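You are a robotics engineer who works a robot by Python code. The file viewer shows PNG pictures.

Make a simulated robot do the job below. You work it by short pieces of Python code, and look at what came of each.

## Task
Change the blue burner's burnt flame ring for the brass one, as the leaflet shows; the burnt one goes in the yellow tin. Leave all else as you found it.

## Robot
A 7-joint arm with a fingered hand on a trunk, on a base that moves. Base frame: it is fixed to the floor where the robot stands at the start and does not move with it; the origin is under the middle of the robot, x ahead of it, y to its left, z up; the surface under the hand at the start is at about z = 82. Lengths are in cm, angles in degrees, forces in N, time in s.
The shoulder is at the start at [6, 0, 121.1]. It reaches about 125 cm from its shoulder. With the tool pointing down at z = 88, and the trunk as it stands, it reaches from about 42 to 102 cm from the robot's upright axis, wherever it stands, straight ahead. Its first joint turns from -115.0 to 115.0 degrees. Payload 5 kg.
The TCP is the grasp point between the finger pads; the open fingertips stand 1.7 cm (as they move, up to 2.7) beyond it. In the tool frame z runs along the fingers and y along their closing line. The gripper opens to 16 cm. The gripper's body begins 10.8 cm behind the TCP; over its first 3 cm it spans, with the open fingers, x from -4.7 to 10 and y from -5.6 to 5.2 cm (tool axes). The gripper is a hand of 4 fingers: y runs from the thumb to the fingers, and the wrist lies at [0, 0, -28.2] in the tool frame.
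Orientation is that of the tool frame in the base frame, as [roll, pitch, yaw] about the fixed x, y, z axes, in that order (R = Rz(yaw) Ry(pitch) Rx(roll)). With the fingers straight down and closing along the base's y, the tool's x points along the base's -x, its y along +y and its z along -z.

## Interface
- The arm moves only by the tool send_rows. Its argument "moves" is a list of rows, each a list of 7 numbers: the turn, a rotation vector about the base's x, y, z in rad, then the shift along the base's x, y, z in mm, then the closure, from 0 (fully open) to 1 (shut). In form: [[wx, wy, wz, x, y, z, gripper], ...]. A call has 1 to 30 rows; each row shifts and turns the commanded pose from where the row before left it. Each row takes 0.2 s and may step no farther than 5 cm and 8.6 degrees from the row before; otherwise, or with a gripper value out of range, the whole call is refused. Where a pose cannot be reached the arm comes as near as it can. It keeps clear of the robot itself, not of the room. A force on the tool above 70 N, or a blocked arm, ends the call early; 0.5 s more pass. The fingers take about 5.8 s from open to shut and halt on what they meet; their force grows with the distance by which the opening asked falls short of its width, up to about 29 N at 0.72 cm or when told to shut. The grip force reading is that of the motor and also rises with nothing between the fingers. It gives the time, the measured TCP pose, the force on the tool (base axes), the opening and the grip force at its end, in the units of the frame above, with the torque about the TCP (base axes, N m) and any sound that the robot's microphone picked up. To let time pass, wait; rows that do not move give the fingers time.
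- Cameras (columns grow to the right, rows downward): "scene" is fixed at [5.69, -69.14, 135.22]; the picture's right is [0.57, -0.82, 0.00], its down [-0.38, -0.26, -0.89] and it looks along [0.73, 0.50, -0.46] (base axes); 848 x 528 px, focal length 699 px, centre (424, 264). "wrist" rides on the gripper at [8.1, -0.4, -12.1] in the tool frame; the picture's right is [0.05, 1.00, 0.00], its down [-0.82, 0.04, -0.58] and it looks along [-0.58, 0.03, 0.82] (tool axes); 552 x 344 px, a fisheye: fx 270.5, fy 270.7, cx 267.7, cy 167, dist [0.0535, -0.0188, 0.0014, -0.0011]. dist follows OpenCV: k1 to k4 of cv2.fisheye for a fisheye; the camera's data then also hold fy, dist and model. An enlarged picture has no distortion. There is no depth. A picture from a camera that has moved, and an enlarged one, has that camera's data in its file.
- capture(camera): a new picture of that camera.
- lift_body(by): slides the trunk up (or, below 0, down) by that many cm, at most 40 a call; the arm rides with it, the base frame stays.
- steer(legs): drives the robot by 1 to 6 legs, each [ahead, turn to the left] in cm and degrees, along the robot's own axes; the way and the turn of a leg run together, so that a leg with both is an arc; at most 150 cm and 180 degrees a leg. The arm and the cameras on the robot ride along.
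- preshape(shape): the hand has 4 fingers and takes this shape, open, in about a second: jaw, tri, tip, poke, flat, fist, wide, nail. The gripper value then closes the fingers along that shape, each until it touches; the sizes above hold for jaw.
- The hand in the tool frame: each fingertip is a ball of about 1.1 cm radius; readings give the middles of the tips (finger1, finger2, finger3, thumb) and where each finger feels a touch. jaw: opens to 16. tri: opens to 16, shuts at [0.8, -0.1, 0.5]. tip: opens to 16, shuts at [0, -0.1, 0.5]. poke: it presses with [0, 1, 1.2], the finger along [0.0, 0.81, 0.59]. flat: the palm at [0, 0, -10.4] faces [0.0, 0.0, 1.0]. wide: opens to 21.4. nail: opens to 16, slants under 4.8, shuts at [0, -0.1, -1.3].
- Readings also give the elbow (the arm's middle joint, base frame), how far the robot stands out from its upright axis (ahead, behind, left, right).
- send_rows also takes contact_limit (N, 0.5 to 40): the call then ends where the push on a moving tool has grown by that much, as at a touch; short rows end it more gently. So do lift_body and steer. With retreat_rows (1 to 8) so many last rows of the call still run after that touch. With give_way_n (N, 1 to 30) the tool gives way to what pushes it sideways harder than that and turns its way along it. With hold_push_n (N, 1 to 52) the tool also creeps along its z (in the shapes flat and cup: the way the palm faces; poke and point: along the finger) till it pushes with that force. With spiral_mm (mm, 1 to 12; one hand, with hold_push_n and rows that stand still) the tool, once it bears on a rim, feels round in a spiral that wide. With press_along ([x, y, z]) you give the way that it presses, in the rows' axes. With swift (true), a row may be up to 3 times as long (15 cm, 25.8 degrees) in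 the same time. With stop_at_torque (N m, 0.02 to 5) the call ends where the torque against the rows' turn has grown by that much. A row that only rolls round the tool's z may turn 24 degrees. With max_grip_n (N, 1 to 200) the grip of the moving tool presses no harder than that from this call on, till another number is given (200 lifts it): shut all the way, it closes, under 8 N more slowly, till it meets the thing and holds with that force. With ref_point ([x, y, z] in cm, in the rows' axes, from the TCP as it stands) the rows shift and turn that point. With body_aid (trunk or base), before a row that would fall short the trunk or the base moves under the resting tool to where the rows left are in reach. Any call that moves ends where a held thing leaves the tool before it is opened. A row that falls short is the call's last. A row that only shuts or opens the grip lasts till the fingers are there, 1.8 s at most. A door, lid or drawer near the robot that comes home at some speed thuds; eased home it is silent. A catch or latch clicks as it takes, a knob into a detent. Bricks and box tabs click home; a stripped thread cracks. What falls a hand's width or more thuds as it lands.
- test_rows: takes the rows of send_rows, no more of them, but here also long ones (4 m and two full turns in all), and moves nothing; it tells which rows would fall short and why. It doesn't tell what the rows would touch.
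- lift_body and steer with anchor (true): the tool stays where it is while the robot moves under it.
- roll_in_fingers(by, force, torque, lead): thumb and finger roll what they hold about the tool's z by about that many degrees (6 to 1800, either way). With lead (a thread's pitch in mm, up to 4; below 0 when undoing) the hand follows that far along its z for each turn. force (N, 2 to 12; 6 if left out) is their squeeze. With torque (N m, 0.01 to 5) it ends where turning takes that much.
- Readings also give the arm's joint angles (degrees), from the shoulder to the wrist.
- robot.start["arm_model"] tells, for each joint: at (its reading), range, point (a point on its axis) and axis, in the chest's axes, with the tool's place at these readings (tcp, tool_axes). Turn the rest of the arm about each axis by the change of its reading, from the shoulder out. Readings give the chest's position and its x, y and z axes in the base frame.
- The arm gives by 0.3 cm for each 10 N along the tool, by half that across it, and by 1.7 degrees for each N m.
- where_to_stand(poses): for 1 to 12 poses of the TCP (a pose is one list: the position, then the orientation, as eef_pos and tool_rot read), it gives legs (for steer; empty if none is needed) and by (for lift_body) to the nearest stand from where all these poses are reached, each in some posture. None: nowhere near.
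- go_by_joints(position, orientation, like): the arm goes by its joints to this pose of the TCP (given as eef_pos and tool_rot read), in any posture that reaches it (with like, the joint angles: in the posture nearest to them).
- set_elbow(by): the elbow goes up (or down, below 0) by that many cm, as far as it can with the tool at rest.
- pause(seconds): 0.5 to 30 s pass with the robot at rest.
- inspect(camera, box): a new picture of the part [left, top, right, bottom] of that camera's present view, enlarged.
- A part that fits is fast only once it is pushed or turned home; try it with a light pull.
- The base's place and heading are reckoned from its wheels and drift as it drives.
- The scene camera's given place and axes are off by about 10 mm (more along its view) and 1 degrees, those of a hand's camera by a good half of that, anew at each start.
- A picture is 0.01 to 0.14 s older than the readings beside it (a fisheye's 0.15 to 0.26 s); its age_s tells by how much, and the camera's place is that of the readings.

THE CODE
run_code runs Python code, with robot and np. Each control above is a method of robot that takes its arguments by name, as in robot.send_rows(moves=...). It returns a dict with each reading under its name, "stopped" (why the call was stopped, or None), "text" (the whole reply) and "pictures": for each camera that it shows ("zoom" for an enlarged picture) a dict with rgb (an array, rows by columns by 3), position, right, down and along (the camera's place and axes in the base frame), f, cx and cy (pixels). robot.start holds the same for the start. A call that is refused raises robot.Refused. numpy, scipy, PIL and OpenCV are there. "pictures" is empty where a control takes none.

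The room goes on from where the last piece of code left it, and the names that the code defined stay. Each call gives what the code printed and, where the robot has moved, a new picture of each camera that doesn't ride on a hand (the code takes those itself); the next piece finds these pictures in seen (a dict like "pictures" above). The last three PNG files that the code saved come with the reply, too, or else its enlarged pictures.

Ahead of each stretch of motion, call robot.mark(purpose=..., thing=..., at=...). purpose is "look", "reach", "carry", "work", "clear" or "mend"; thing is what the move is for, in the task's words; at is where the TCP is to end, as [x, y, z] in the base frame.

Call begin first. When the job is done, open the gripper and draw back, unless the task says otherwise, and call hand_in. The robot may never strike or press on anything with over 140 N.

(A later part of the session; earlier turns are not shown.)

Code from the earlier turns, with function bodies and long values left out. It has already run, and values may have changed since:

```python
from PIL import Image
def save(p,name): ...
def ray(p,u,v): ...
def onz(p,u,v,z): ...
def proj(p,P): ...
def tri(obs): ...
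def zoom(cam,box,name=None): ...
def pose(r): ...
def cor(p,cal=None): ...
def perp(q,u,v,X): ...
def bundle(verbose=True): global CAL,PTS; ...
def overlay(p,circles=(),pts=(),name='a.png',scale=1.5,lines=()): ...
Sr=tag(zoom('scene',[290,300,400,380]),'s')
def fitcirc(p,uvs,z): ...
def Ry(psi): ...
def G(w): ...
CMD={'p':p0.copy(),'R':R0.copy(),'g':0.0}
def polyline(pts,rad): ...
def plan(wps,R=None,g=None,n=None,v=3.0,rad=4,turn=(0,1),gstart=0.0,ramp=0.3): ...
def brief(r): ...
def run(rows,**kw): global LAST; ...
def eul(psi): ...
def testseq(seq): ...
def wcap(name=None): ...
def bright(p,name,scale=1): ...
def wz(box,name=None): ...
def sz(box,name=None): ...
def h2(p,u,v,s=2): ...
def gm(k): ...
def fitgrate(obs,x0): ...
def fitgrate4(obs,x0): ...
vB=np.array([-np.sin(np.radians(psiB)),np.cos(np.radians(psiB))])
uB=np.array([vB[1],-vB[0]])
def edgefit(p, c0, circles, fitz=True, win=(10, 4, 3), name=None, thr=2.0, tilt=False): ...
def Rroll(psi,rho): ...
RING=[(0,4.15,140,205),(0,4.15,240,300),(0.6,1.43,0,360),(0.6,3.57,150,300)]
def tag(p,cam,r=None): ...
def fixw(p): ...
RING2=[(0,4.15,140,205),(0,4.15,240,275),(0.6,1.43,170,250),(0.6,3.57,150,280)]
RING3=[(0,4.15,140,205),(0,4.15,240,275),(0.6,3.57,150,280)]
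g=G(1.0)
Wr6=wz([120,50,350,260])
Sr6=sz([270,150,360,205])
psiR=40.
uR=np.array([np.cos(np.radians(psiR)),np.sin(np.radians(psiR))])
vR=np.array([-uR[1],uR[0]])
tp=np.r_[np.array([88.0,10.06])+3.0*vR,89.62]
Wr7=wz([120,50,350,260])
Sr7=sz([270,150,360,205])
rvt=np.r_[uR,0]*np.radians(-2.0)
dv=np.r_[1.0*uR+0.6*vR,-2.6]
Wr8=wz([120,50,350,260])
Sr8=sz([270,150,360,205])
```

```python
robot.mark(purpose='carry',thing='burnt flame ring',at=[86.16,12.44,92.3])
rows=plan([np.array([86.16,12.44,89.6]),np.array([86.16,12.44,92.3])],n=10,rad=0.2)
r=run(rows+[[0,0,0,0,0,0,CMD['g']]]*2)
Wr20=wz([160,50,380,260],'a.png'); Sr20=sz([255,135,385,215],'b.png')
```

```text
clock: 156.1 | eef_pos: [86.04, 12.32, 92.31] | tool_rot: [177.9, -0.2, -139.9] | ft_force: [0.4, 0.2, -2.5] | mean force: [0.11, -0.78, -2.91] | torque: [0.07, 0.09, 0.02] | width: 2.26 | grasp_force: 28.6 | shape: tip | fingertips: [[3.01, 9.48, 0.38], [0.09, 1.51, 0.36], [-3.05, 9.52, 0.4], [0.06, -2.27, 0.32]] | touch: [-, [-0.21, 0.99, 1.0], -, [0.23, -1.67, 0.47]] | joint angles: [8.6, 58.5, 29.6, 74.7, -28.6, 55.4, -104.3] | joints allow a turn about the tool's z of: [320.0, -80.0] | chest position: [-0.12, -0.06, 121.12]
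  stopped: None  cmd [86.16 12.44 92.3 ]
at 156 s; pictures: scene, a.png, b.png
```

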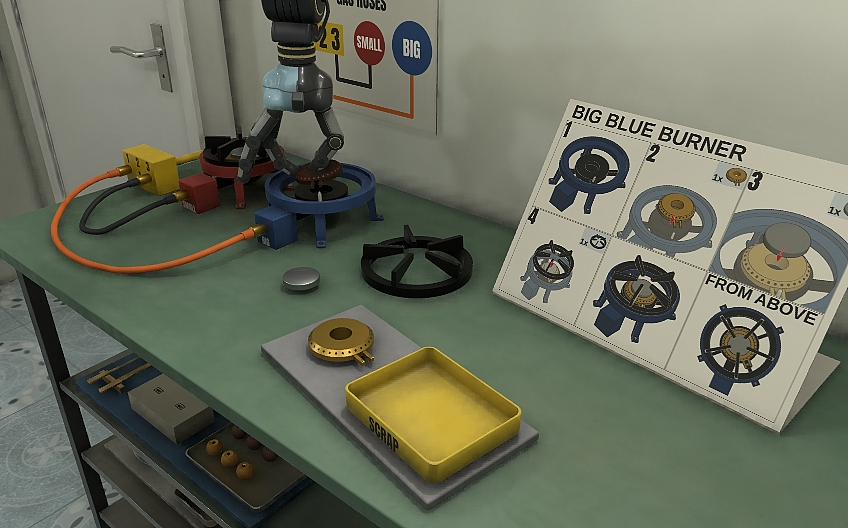

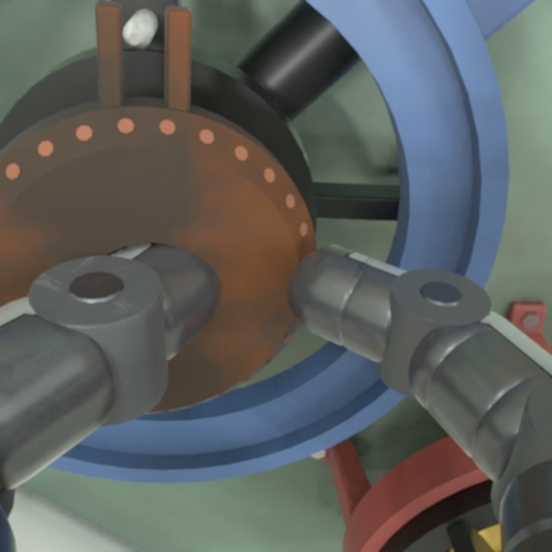

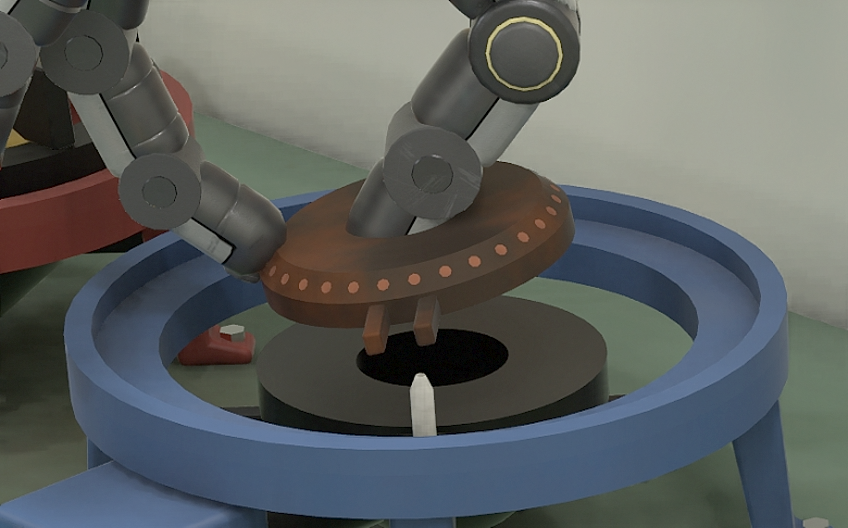

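```python
r=robot.pause(seconds=1.5); LAST=r; brief(r)
Wr21=wz([160,50,380,260],'a.png'); Sr21=sz([255,135,385,215],'b.png')
d=np.abs(Sr21['rgb'].astype(float)-Sr20['rgb']).mean(2); Image.fromarray(np.clip(d*6,0,255).astype(np.uint8)).save('c.png')
```

```text
clock: 157.6 | eef_pos: [86.04, 12.32, 92.3] | tool_rot: [177.9, -0.2, -139.9] | ft_force: [-0.5, 0.2, -3.7] | mean force: [-0.22, -0.12, -3.23] | torque: [0.07, 0.08, 0.0] | width: 2.26 | grasp_force: 28.8 | shape: tip | fingertips: [[3.01, 9.48, 0.38], [0.09, 1.51, 0.36], [-3.05, 9.52, 0.4], [0.06, -2.27, 0.32]] | touch: [-, [-0.15, 1.01, 0.97], -, [0.05, -1.61, 0.49]] | joint angles: [8.6, 58.5, 29.6, 74.7, -28.6, 55.4, -104.3] | chest position: [-0.12, -0.06, 121.12]
at 158 s; pictures: scene, a.png, b.png, c.png
```

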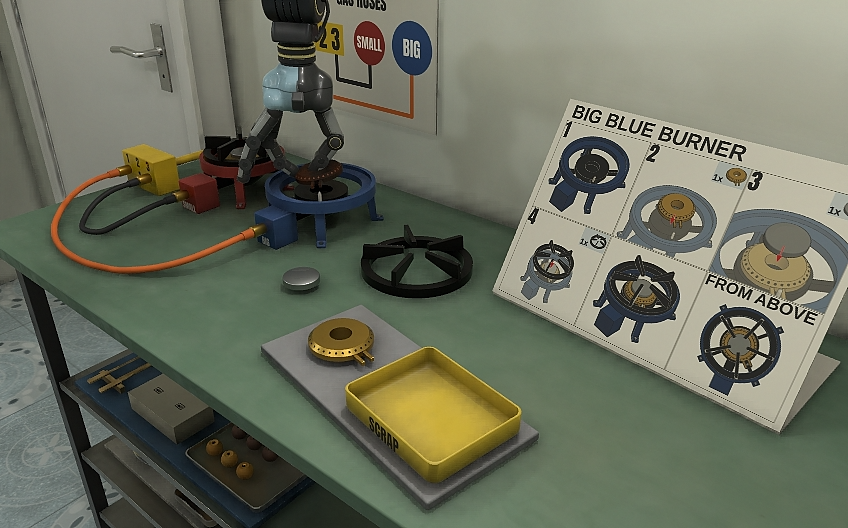

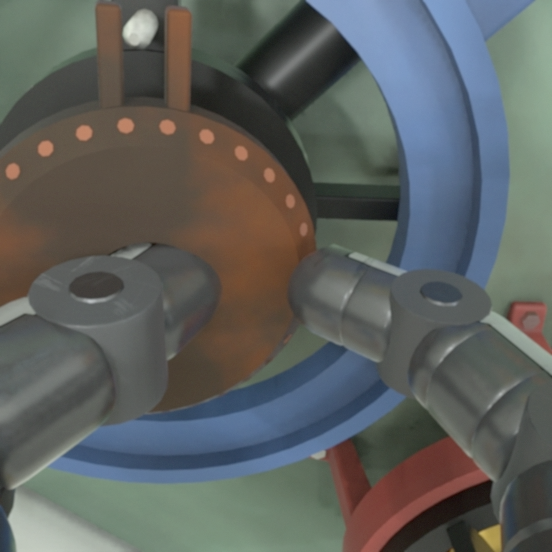

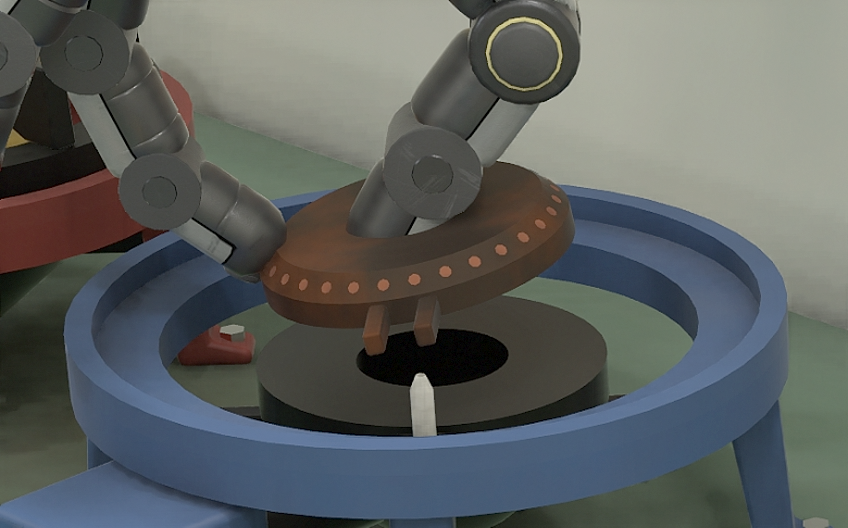

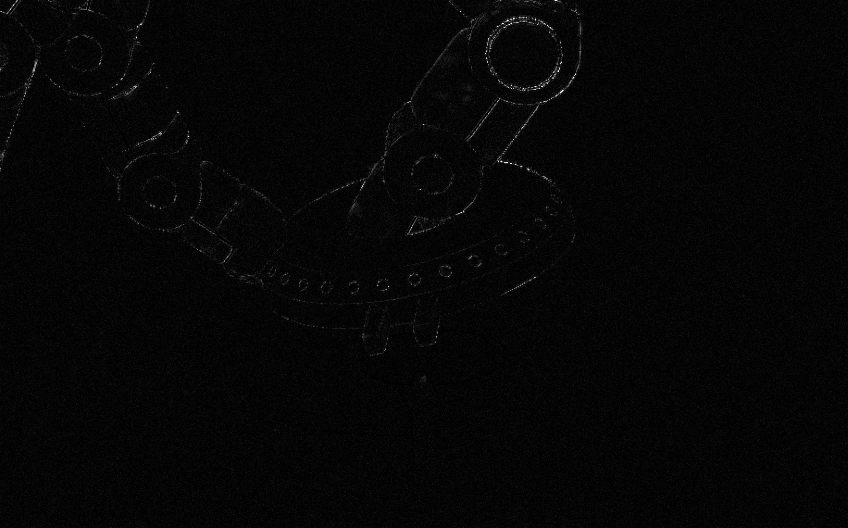

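```python
print(RING,RING2,RING3)
psiT=32; uT=np.array([np.cos(np.radians(psiT)),np.sin(np.radians(psiT)),0]); vT=np.array([-uT[1],uT[0],0])
TIN=np.array([54.6,-36.9,0]); PT=TIN+3.1*vT
robot.mark(purpose='carry',thing='burnt flame ring',at=[float(PT[0]),float(PT[1]),85.5])
p0=CMD['p'].copy()
rows=plan([p0+[-1.0,-1.3,2.6],PT+[2.5,3.4,94.0],PT+[0,0,90.8]],R=Rroll(psiT,13),n=30,rad=3,turn=(0.2,0.9))
print(np.max([np.linalg.norm(w[3:6]) for w in rows])); print(robot.test_rows(moves=rows)['text'][:300])
r=run(rows)
import time; time.sleep(0.3)
Wt1=wcap(); bright(Wt1,'a.png',2); St1=sz([290,290,560,490],'b.png')
```

```text
[(0, 4.15, 140, 205), (0, 4.15, 240, 300), (0.6, 1.43, 0, 360), (0.6, 3.57, 150, 300)] [(0, 4.15, 140, 205), (0, 4.15, 240, 275), (0.6, 1.43, 170, 250), (0.6, 3.57, 150, 280)] [(0, 4.15, 140, 205), (0, 4.15, 240, 275), (0.6, 3.57, 150, 280)]
27.849791305790063
every row is in reach
fingertips at the last pose, as now bent (base frame): [[45.4, -27.9, 92.6], [52.1, -33.0, 90.8], [50.5, -24.7, 92.5], [54.1, -36.1, 90.0]]
clock: 164.0 | eef_pos: [52.92, -34.42, 90.75] | tool_rot: [166.8, -0.2, -147.9] | ft_force: [-0.1, -0.2, -2.9] | torque: [0.05, 0.04, 0.04] | width: 2.25 | grasp_force: 29.3 | shape: tip | fingertips: [[3.01, 9.48, 0.38], [0.09, 1.51, 0.36], [-3.05, 9.52, 0.4], [0.06, -2.27, 0.32]] | touch: [-, [-0.19, 1.03, 0.9], -, [0.05, -1.45, 0.45]] | joint angles: [61.8, 46.5, 31.0, 107.0, -24.3, 46.6, -139.8] | joints allow a turn about the tool's z of: [360.0, -60.0] | chest position: [-0.14, -0.1, 121.12]
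  stopped: None  cmd [ 52.96 -34.27  90.8 ]
at 164 s; pictures: scene, a.png, b.png
```

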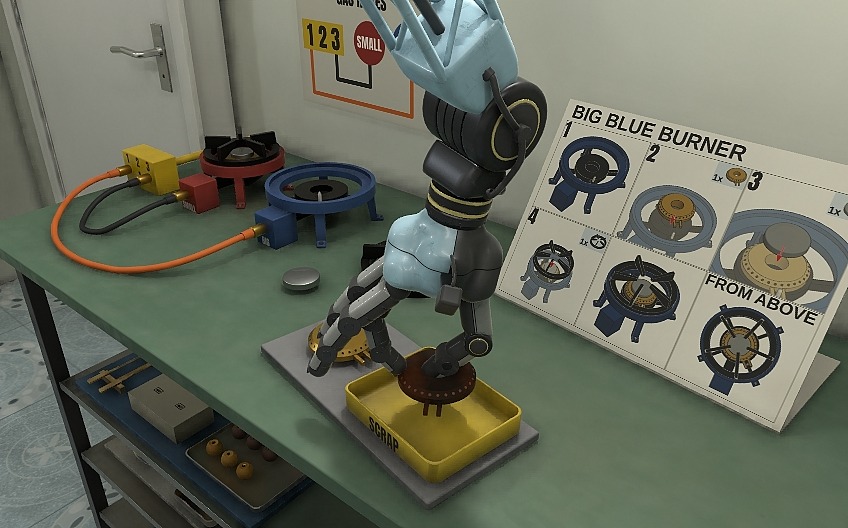

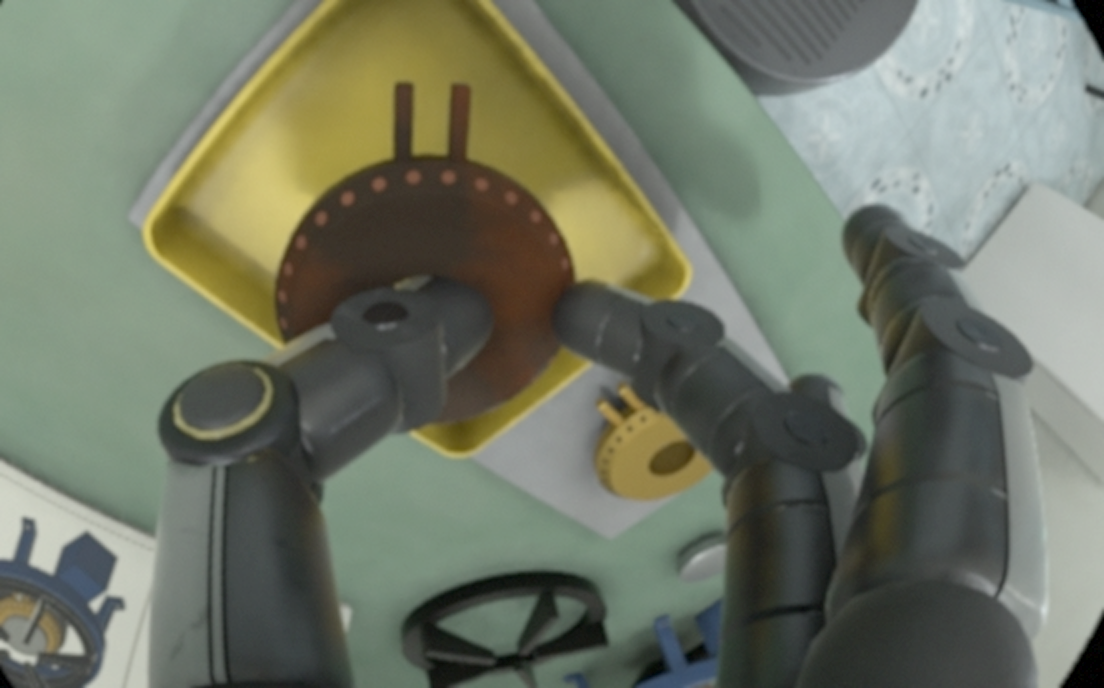

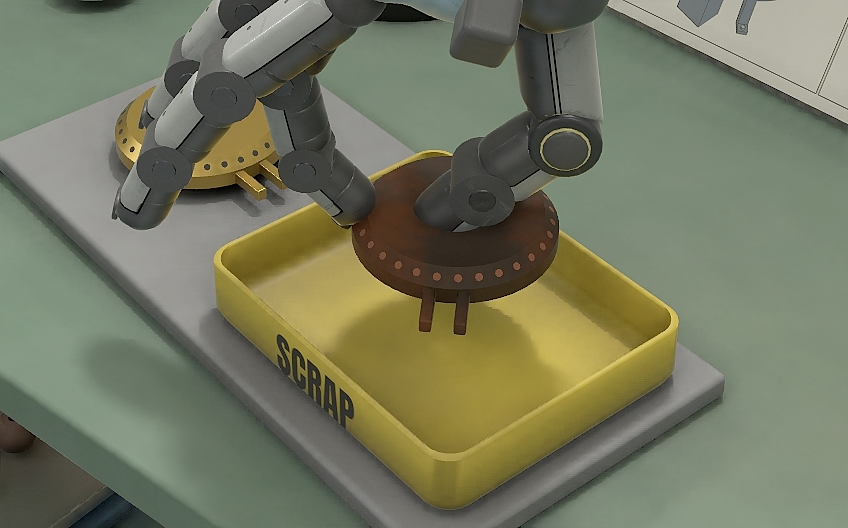

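```python
for w,s in [((690,272),(217,255)),((458,456),(432,151)),((145,238),(677,318))]:
    print(tri([(cor(Wt1),(w[0]+.5)/2-.5,(w[1]+.5)/2-.5),(cor(St1),*s)]))
Wt2=wz([120,30,330,230])
c=edgefit(Wt2,[54.5,-36.9,90.2],[(0,4.15,150,195),(0,4.15,230,320)],name='a.png',win=(25,10,4))
c=edgefit(St1,[54.5,-36.9,90.2],[(-0.66,4.15,150,195),(-0.66,4.15,230,300),(0.6,3.57,60,100)],name='b.png',win=(15,6,4))
Sb1=sz([270,150,360,205],'c.png')
```

```text
(array([ 50.13, -27.64,  86.58]), [array([1.5, 1.2]), array([2.1, 2.9])])
(array([ 62.53, -30.31,  85.84]), [array([3.4, 0.3]), array([6.4, 1.8])])
(array([ 57.42, -45.28,  86.94]), [array([ 0.9, -0.8]), array([ 1.5, -1.1])])
fit [ 54.23 -36.97  89.71] tilt [0. 0.] n 39 med 0.016 tool [ 0.24 -3.02  0.36]
fit [ 53.44 -37.17  90.64] tilt [0. 0.] n 53 med 0.025 tool
at 164 s; pictures: a.png, b.png, c.png
```

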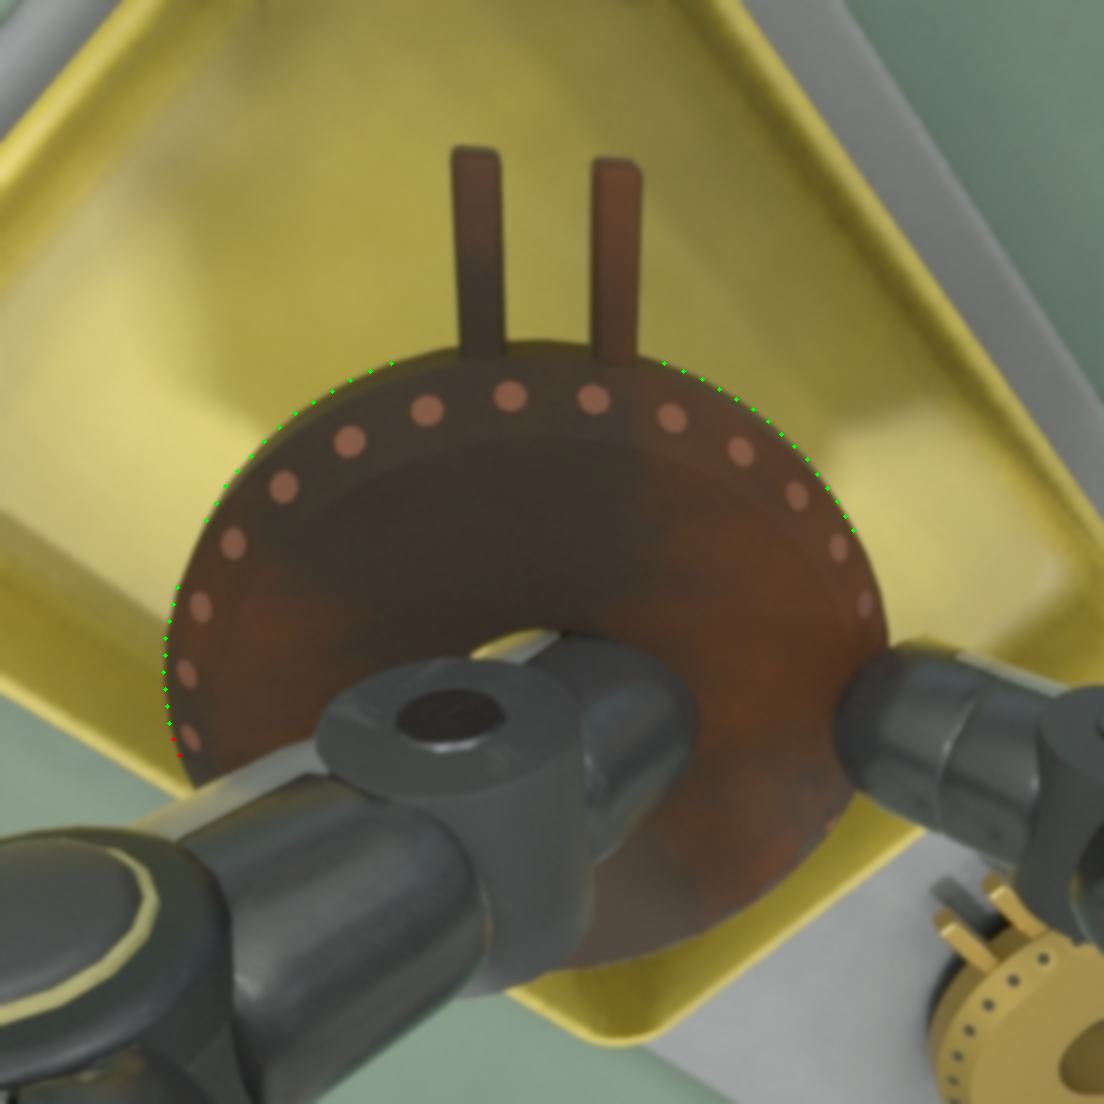

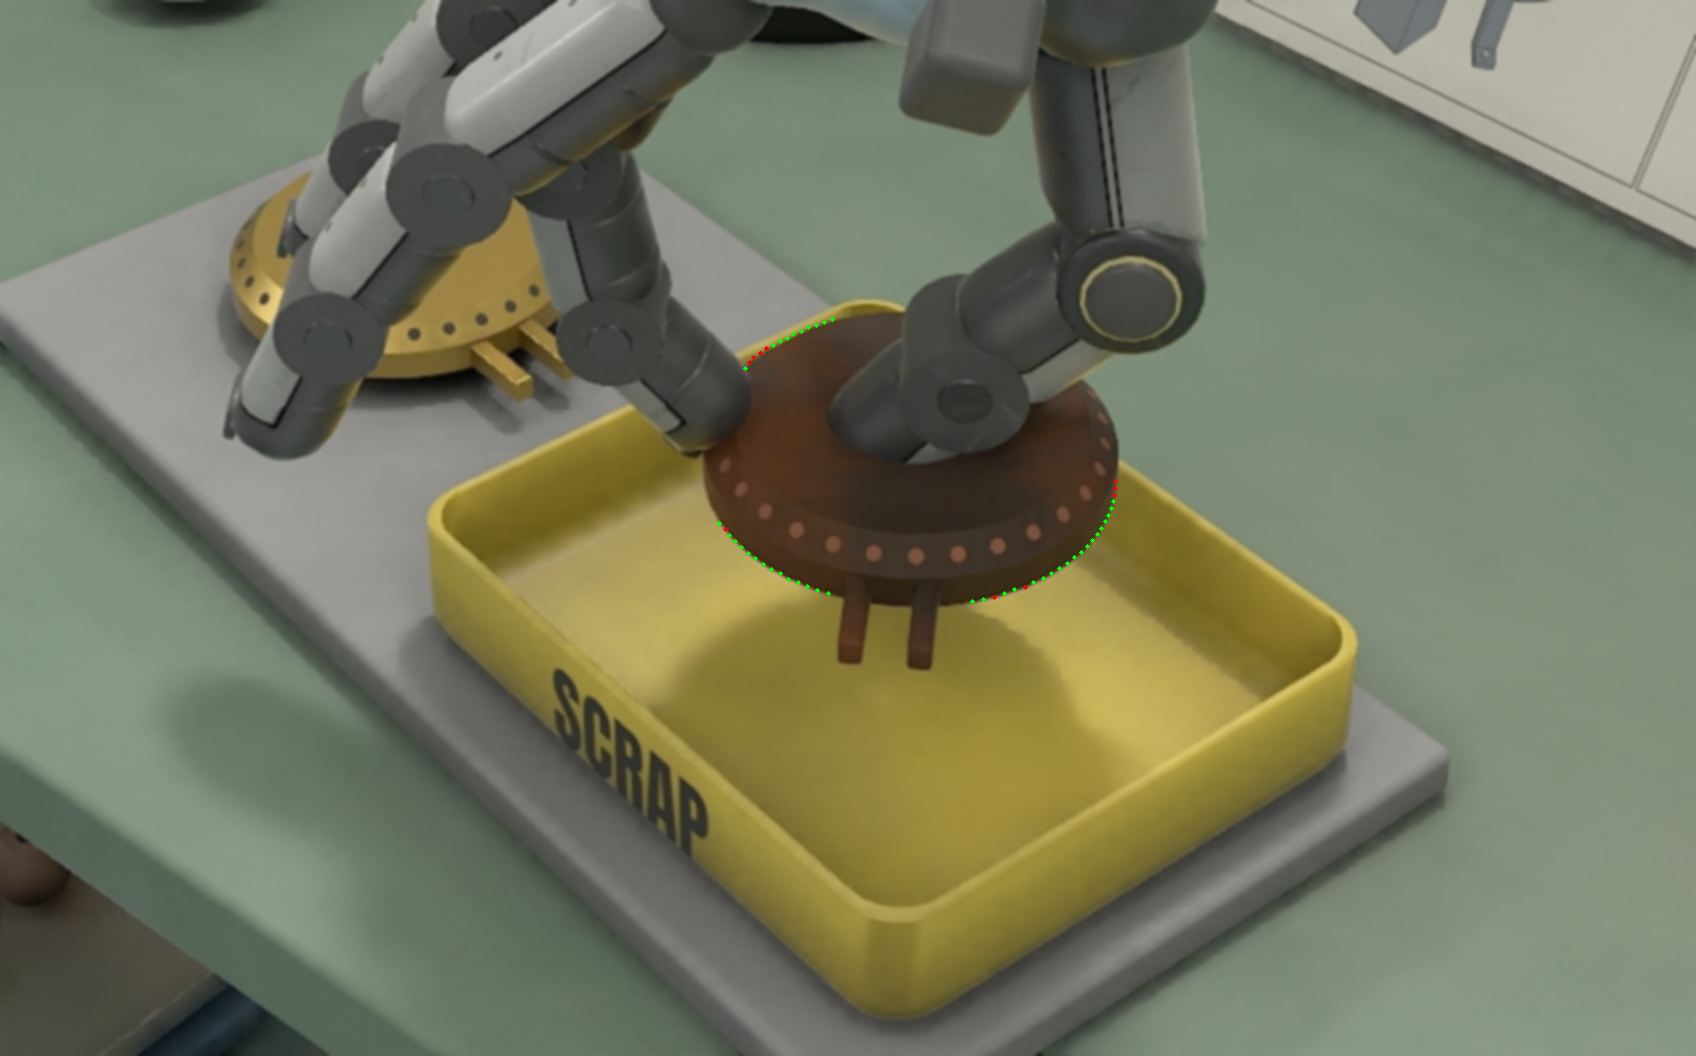

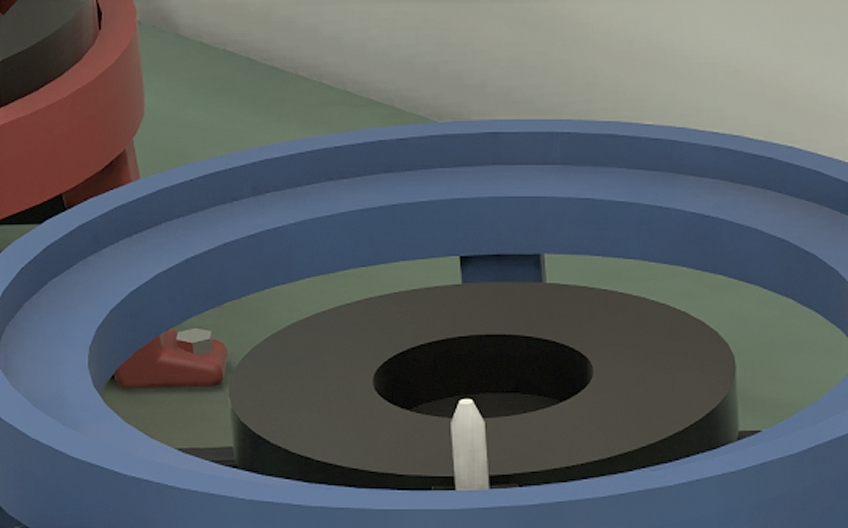

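```python
robot.mark(purpose='carry',thing='burnt flame ring',at=[53.1,-34.3,85.9])
rows=plan([np.array([53.1,-34.3,86.7])],n=8)+[[0,0,0,0,0,-1.5,CMD['g']]]*9
r=run(rows,contact_limit=4)
time.sleep(0.3)
Wt3=wcap(); bright(Wt3,'a.png',2); St3=sz([290,290,560,490],'b.png')
```

```text
clock: 168.0 | eef_pos: [53.13, -34.39, 86.07] | tool_rot: [167.1, -0.2, -148.0] | ft_force: [0.2, 0.0, -1.4] | torque: [0.02, 0.02, 0.01] | width: 2.25 | grasp_force: 28.8 | shape: tip | fingertips: [[3.01, 9.48, 0.38], [-0.03, 1.59, 0.37], [-3.05, 9.52, 0.4], [0.01, -2.22, 0.28]] | touch: [-, [-0.23, 0.95, 0.99], -, [0.03, -1.76, 0.28]] | joint angles: [60.1, 50.7, 28.8, 106.2, -26.5, 43.0, -138.6] | joints allow a turn about the tool's z of: [360.0, -60.0] | chest position: [-0.14, -0.09, 121.11] | stopped in row 15: the force on the tool changed by as much as was asked; the commanded pose now lies on the row's line, as far along as the tool got
  stopped: stopped in row 15: the force on the tool changed by as much as was asked; the commanded pose now lies on the row's line, as far along as the tool got  cmd [ 53.13 -34.39  86.07]
at 168 s; pictures: scene, a.png, b.png
```

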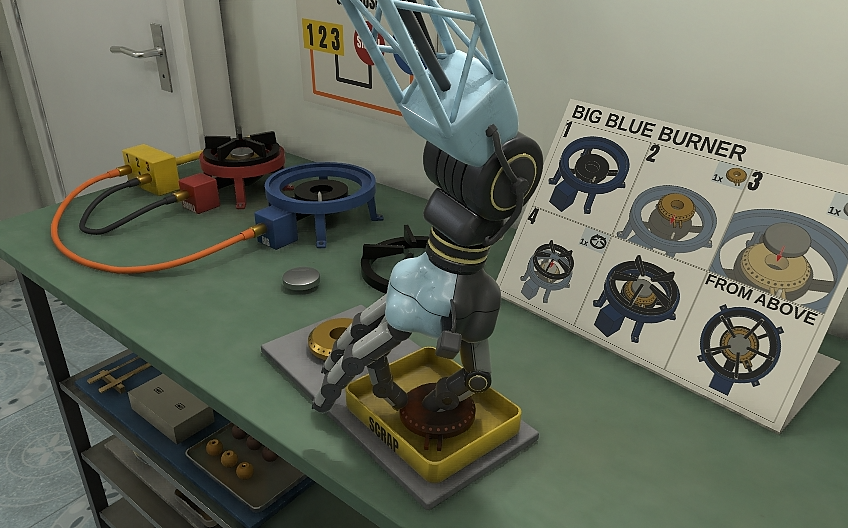

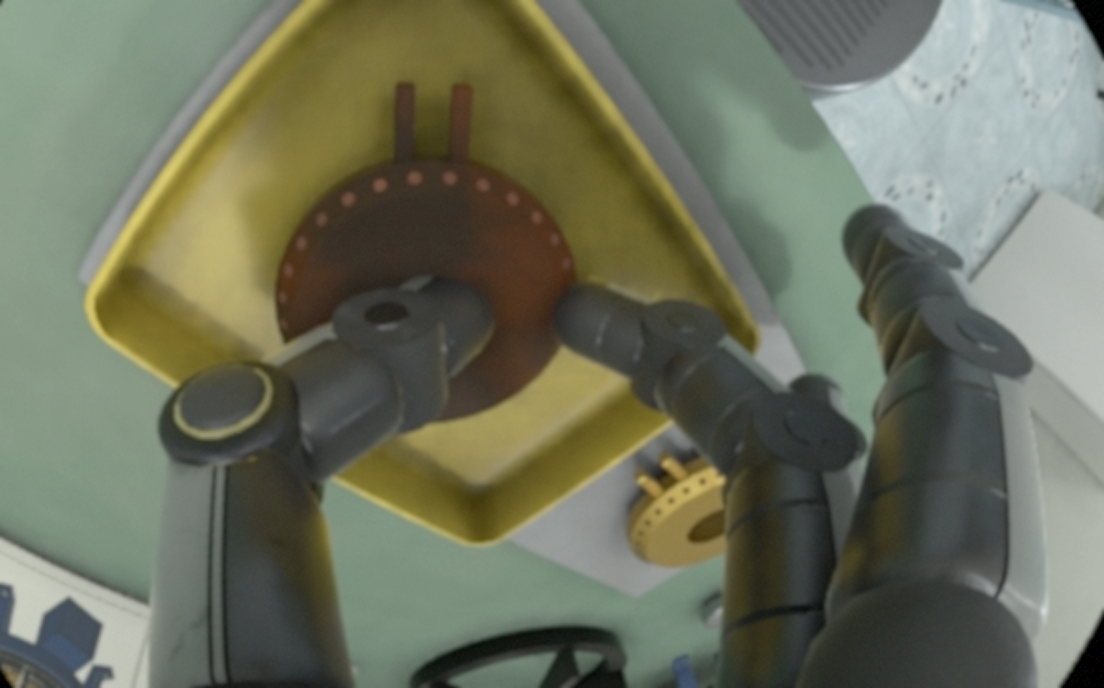

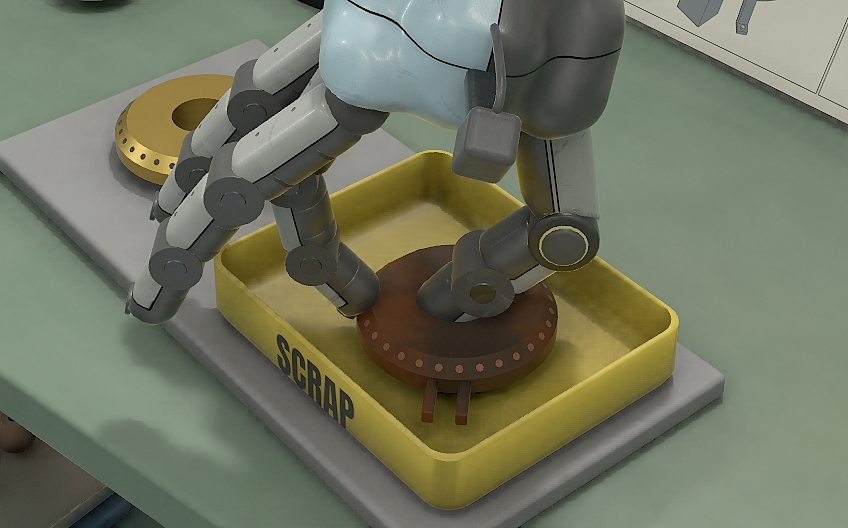

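```python
p0=CMD['p'].copy()
robot.mark(purpose='clear',thing='burnt flame ring',at=[53.2,-34.4,89.5])
g=G(3.2); s=vT*1.0
rows=[[0,0,0,0,0,0,g]]*2+[[0,0,0,float(s[0]),float(s[1]),0.2,g]]*3
r=run(rows)
if r['grasp_force']<8 or r['width']>2.8:
    rows=plan([CMD['p']+[0,0,1.0],np.array([53.2,-34.4,89.5])],R=Rroll(psiT,8),n=8,rad=0.5,turn=(0.3,1))
    r=run(rows)
time.sleep(0.3)
Wt4=wcap(); bright(Wt4,'a.png',2); St4=sz([290,290,560,490],'b.png')
```

```text
clock: 170.1 | eef_pos: [52.96, -34.19, 86.28] | tool_rot: [167.1, -0.2, -148.0] | ft_force: [-0.4, 1.3, 4.9] | torque: [-0.18, -0.06, -0.02] | width: 3.32 | grasp_force: 0.0 | shape: tip | fingertips: [[3.01, 9.48, 0.38], [-0.05, 2.02, 0.43], [-3.05, 9.52, 0.4], [0.04, -2.8, 0.3]] | touch: [-, -, -, [0.0, -3.51, -0.09]] | joint angles: [60.1, 50.4, 28.8, 106.6, -26.4, 42.8, -138.4] | joints allow a turn about the tool's z of: [360.0, -60.0] | chest position: [-0.17, -0.07, 121.12]
  stopped: None  cmd [ 52.97 -34.14  86.13]
clock: 172.1 | eef_pos: [53.26, -34.53, 89.3] | tool_rot: [171.9, 0.2, -147.9] | ft_force: [0.4, 0.7, -0.2] | torque: [-0.01, -0.04, -0.03] | width: 3.1 | grasp_force: 0.0 | shape: tip | fingertips: [[2.98, 12.45, -1.51], [0.0, 2.56, 0.62], [-3.07, 12.38, -1.4], [0.04, -2.89, 0.4]] | joint angles: [59.9, 45.5, 28.8, 109.9, -27.4, 39.7, -136.6] | joints allow a turn about the tool's z of: [360.0, -60.0] | chest position: [-0.16, -0.06, 121.12]
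  stopped: None  cmd [ 53.2 -34.4  89.5]
at 172 s; pictures: scene, a.png, b.png
```

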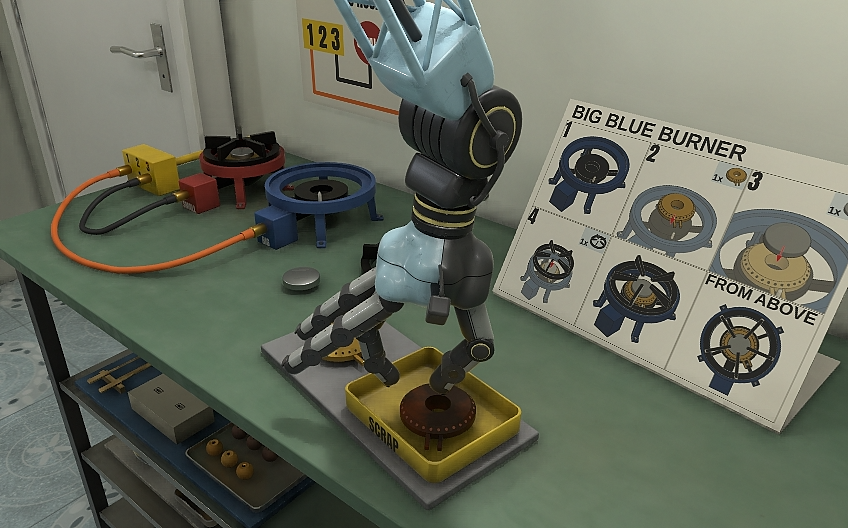

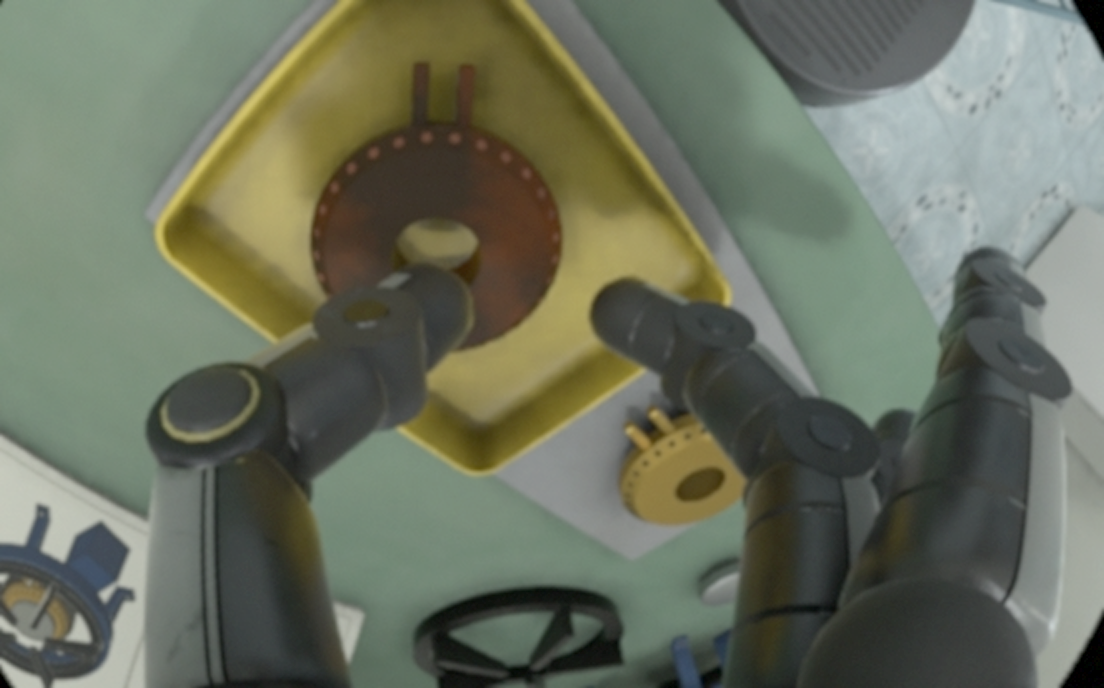

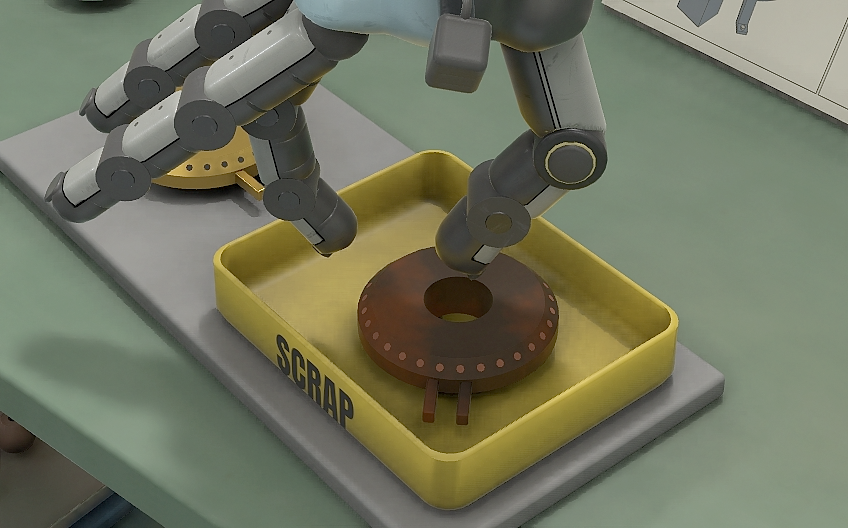

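```python
Wn0=wz([295,190,395,280],'a.png')
cS=edgefit(Sr,[59.0,-19.1,84.95],[(0.6,1.43,0,360),(0.6,3.57,0,360),(-0.66,4.15,150,230)],name='b.png',win=(15,6,4),fitz=False)
cW=edgefit(Wn0,[59.0,-19.1,84.95],[(0.6,1.43,0,360),(0.6,3.57,20,130)],name='c.png',win=(20,8,4),fitz=False)
q=cor(Sr)
for z in (84.75,84.85,84.95):
    T=[onz(q,*a,z) for a in [(545,408),(604,381),(489,365),(549,339)]]
    m=(T[0]+T[1])/2-cS; d=(T[0]+T[1]-T[2]-T[3])/2
    print(z,np.degrees(np.arctan2(m[1],m[0])),np.degrees(np.arctan2(d[1],d[0])),np.linalg.norm(m[:2]),np.linalg.norm(T[0]-T[1]))
```

```text
fit [ 58.93 -19.09  84.95] tilt [0. 0.] n 264 med 0.007 tool 
fit [ 59.09 -19.27  84.95] tilt [0. 0.] n 152 med 0.016 tool [-13.03   9.11   5.74]
84.75 -105.59475413222384 -104.90780747244521 5.782367444486248 1.3249270804066646
84.85 -106.35089636059601 -104.90780747244571 5.895791749736864 1.3223035557863734
84.95 -107.0783729547459 -104.90780747244534 6.01020403855084 1.319680031166086
at 172 s; pictures: a.png, b.png, c.png
```

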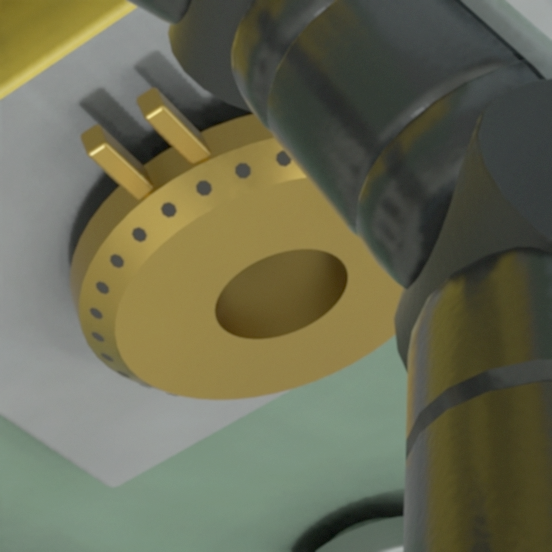

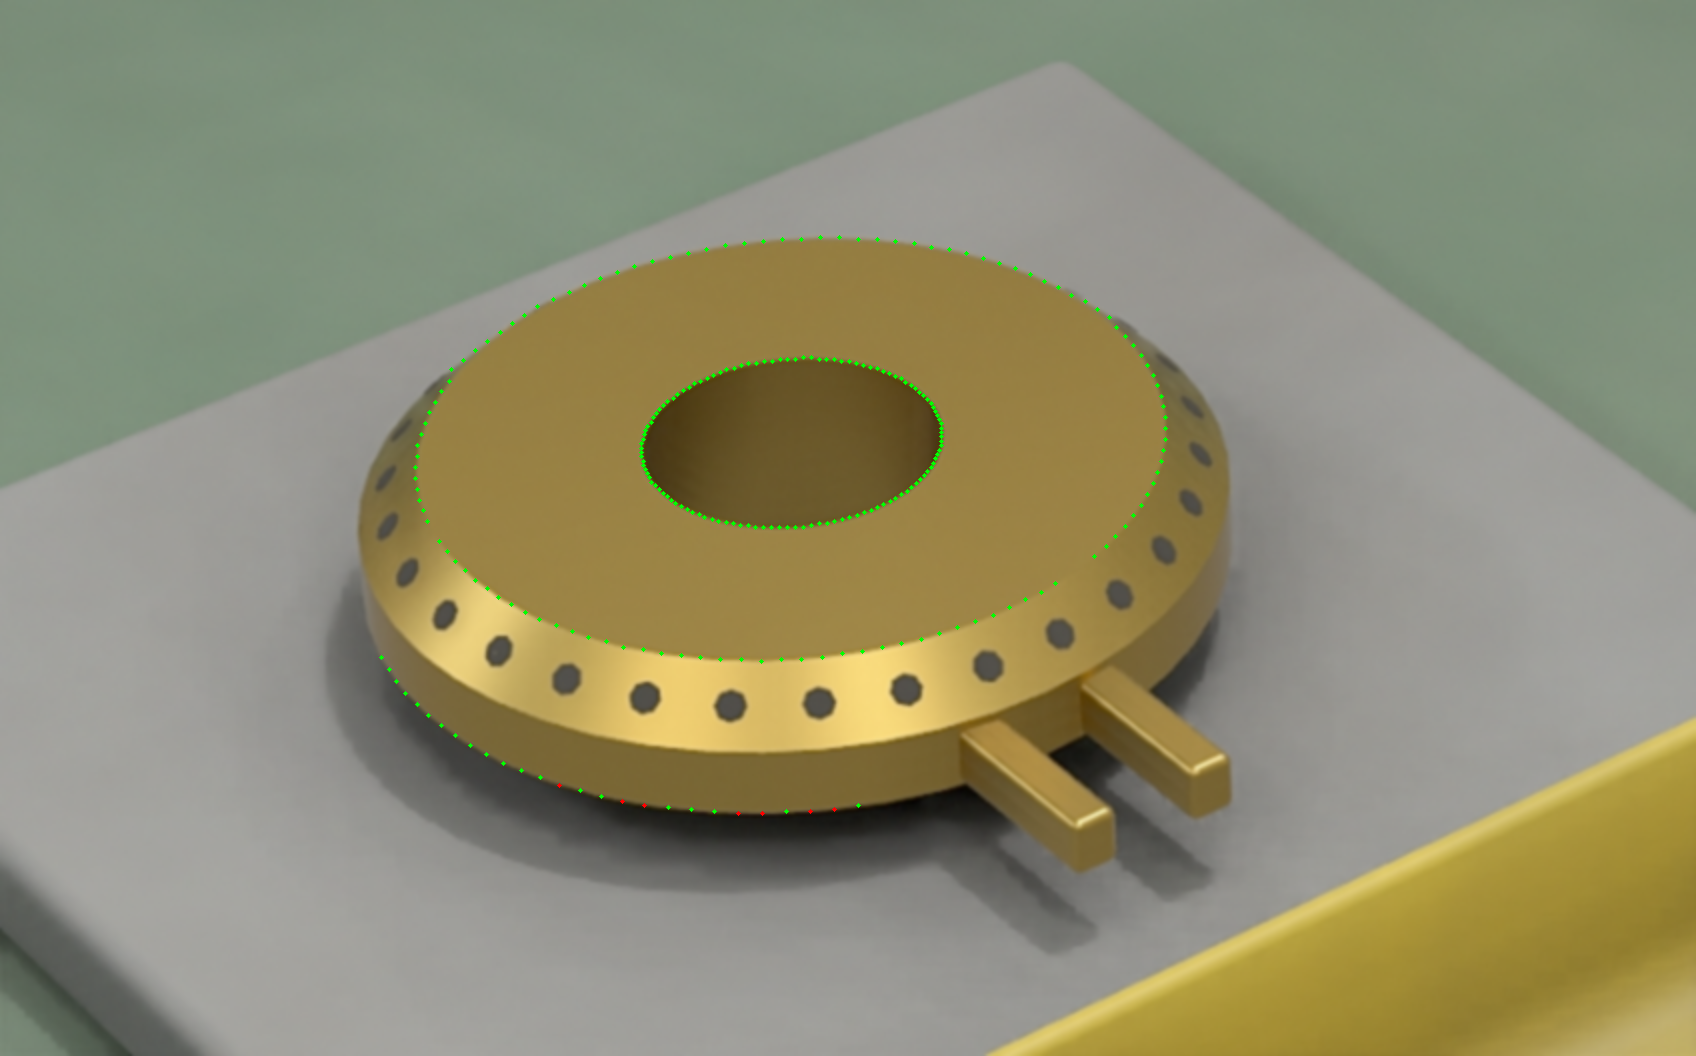

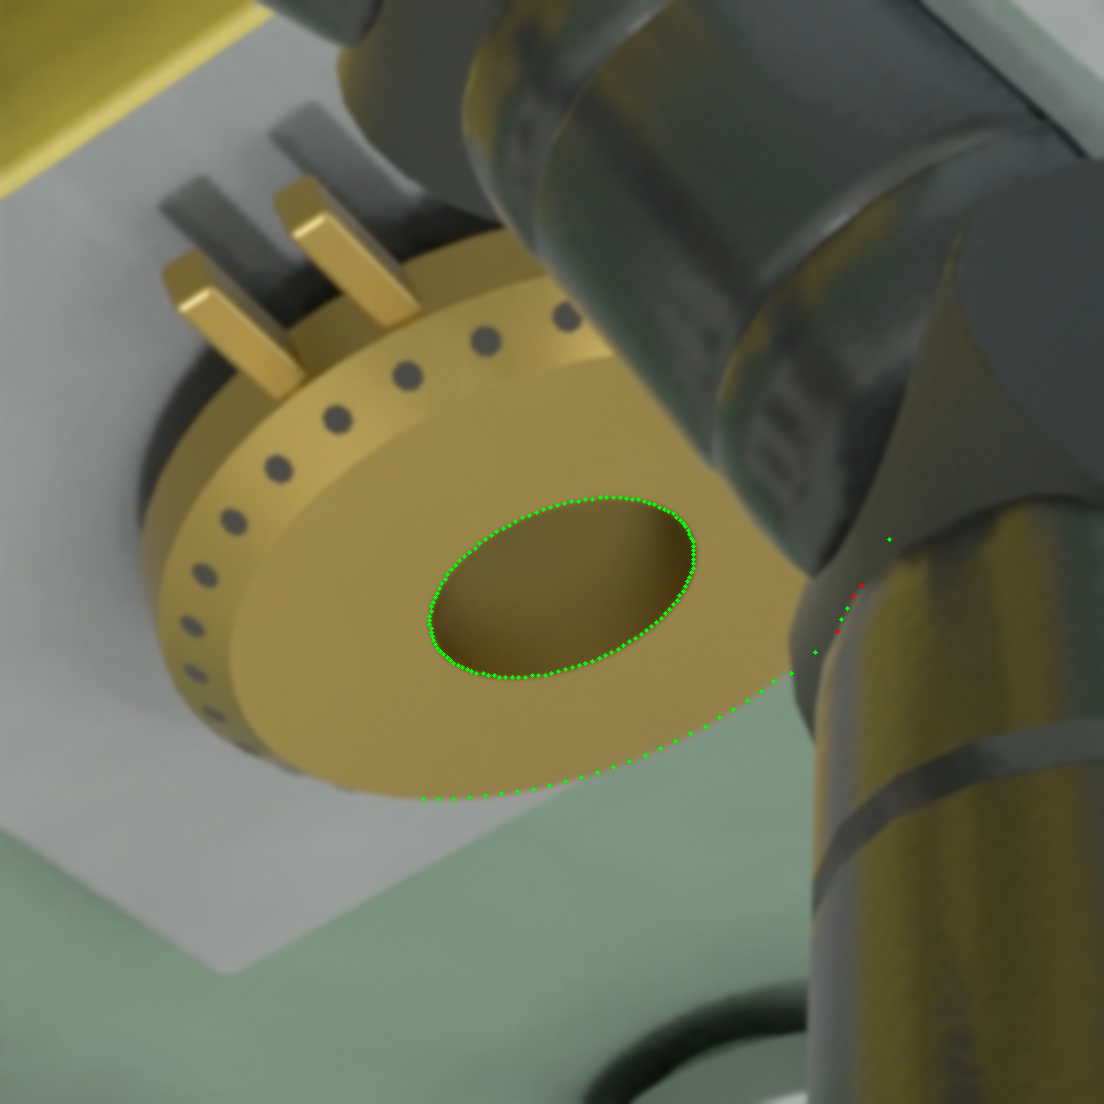

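```python
psiN=74.5; uN=np.array([np.cos(np.radians(psiN)),np.sin(np.radians(psiN)),0]); vN=np.array([-uN[1],uN[0],0])
CN=np.array([59.0,-19.15,0]); PN=CN+0.15*vN
robot.mark(purpose='reach',thing='brass flame ring',at=[float(PN[0]),float(PN[1]),85.2])
p0=CMD['p'].copy()
rows=plan([p0+[0.8,2.2,1.3],PN+[-0.5,-1.3,90.3],PN+[0,0,87.4]],R=Rroll(psiN,1.0),g=G(9.6),n=15,rad=2.5,turn=(0,0.85))
print(robot.test_rows(moves=rows)['text'][:300])
r=run(rows); time.sleep(0.3)
Wn1=wz([160,30,380,240]); Sn1=sz([280,280,410,380],'b.png')
RN=[(0.6,1.43,0,360),(0.6,3.57,0,140),(0,4.15,180,238),(0,4.15,272,330)]
c=edgefit(Wn1,[59.0,-19.1,84.95],RN,name='a.png',win=(15,6,4))
```

```text
every row is in reach
fingertips at the last pose, as now bent (base frame): [[46.0, -18.6, 89.1], [56.3, -18.4, 86.8], [47.7, -12.9, 89.0], [61.6, -19.8, 86.9]]
clock: 175.3 | eef_pos: [58.81, -19.14, 87.36] | tool_rot: [178.6, -0.1, -105.4] | ft_force: [-0.1, 0.2, 0.0] | torque: [0.01, -0.02, 0.03] | width: 9.47 | grasp_force: 0.0 | shape: tip | fingertips: [[3.06, 12.38, -1.32], [-0.03, 5.81, 0.62], [-3.07, 12.38, -1.4], [0.0, -6.04, 0.5]] | joint angles: [45.2, 45.0, 31.2, 117.9, -45.6, 31.2, -144.9] | joints allow a turn about the tool's z of: [360.0, -40.0] | chest position: [-0.15, -0.08, 121.12]
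  stopped: None  cmd [ 58.86 -19.11  87.4 ]
fit [ 59.27 -19.01  84.98] tilt [0. 0.] n 203 med 0.013 tool [-0.25 -0.47  2.37]
at 175 s; pictures: scene, b.png, a.png
```

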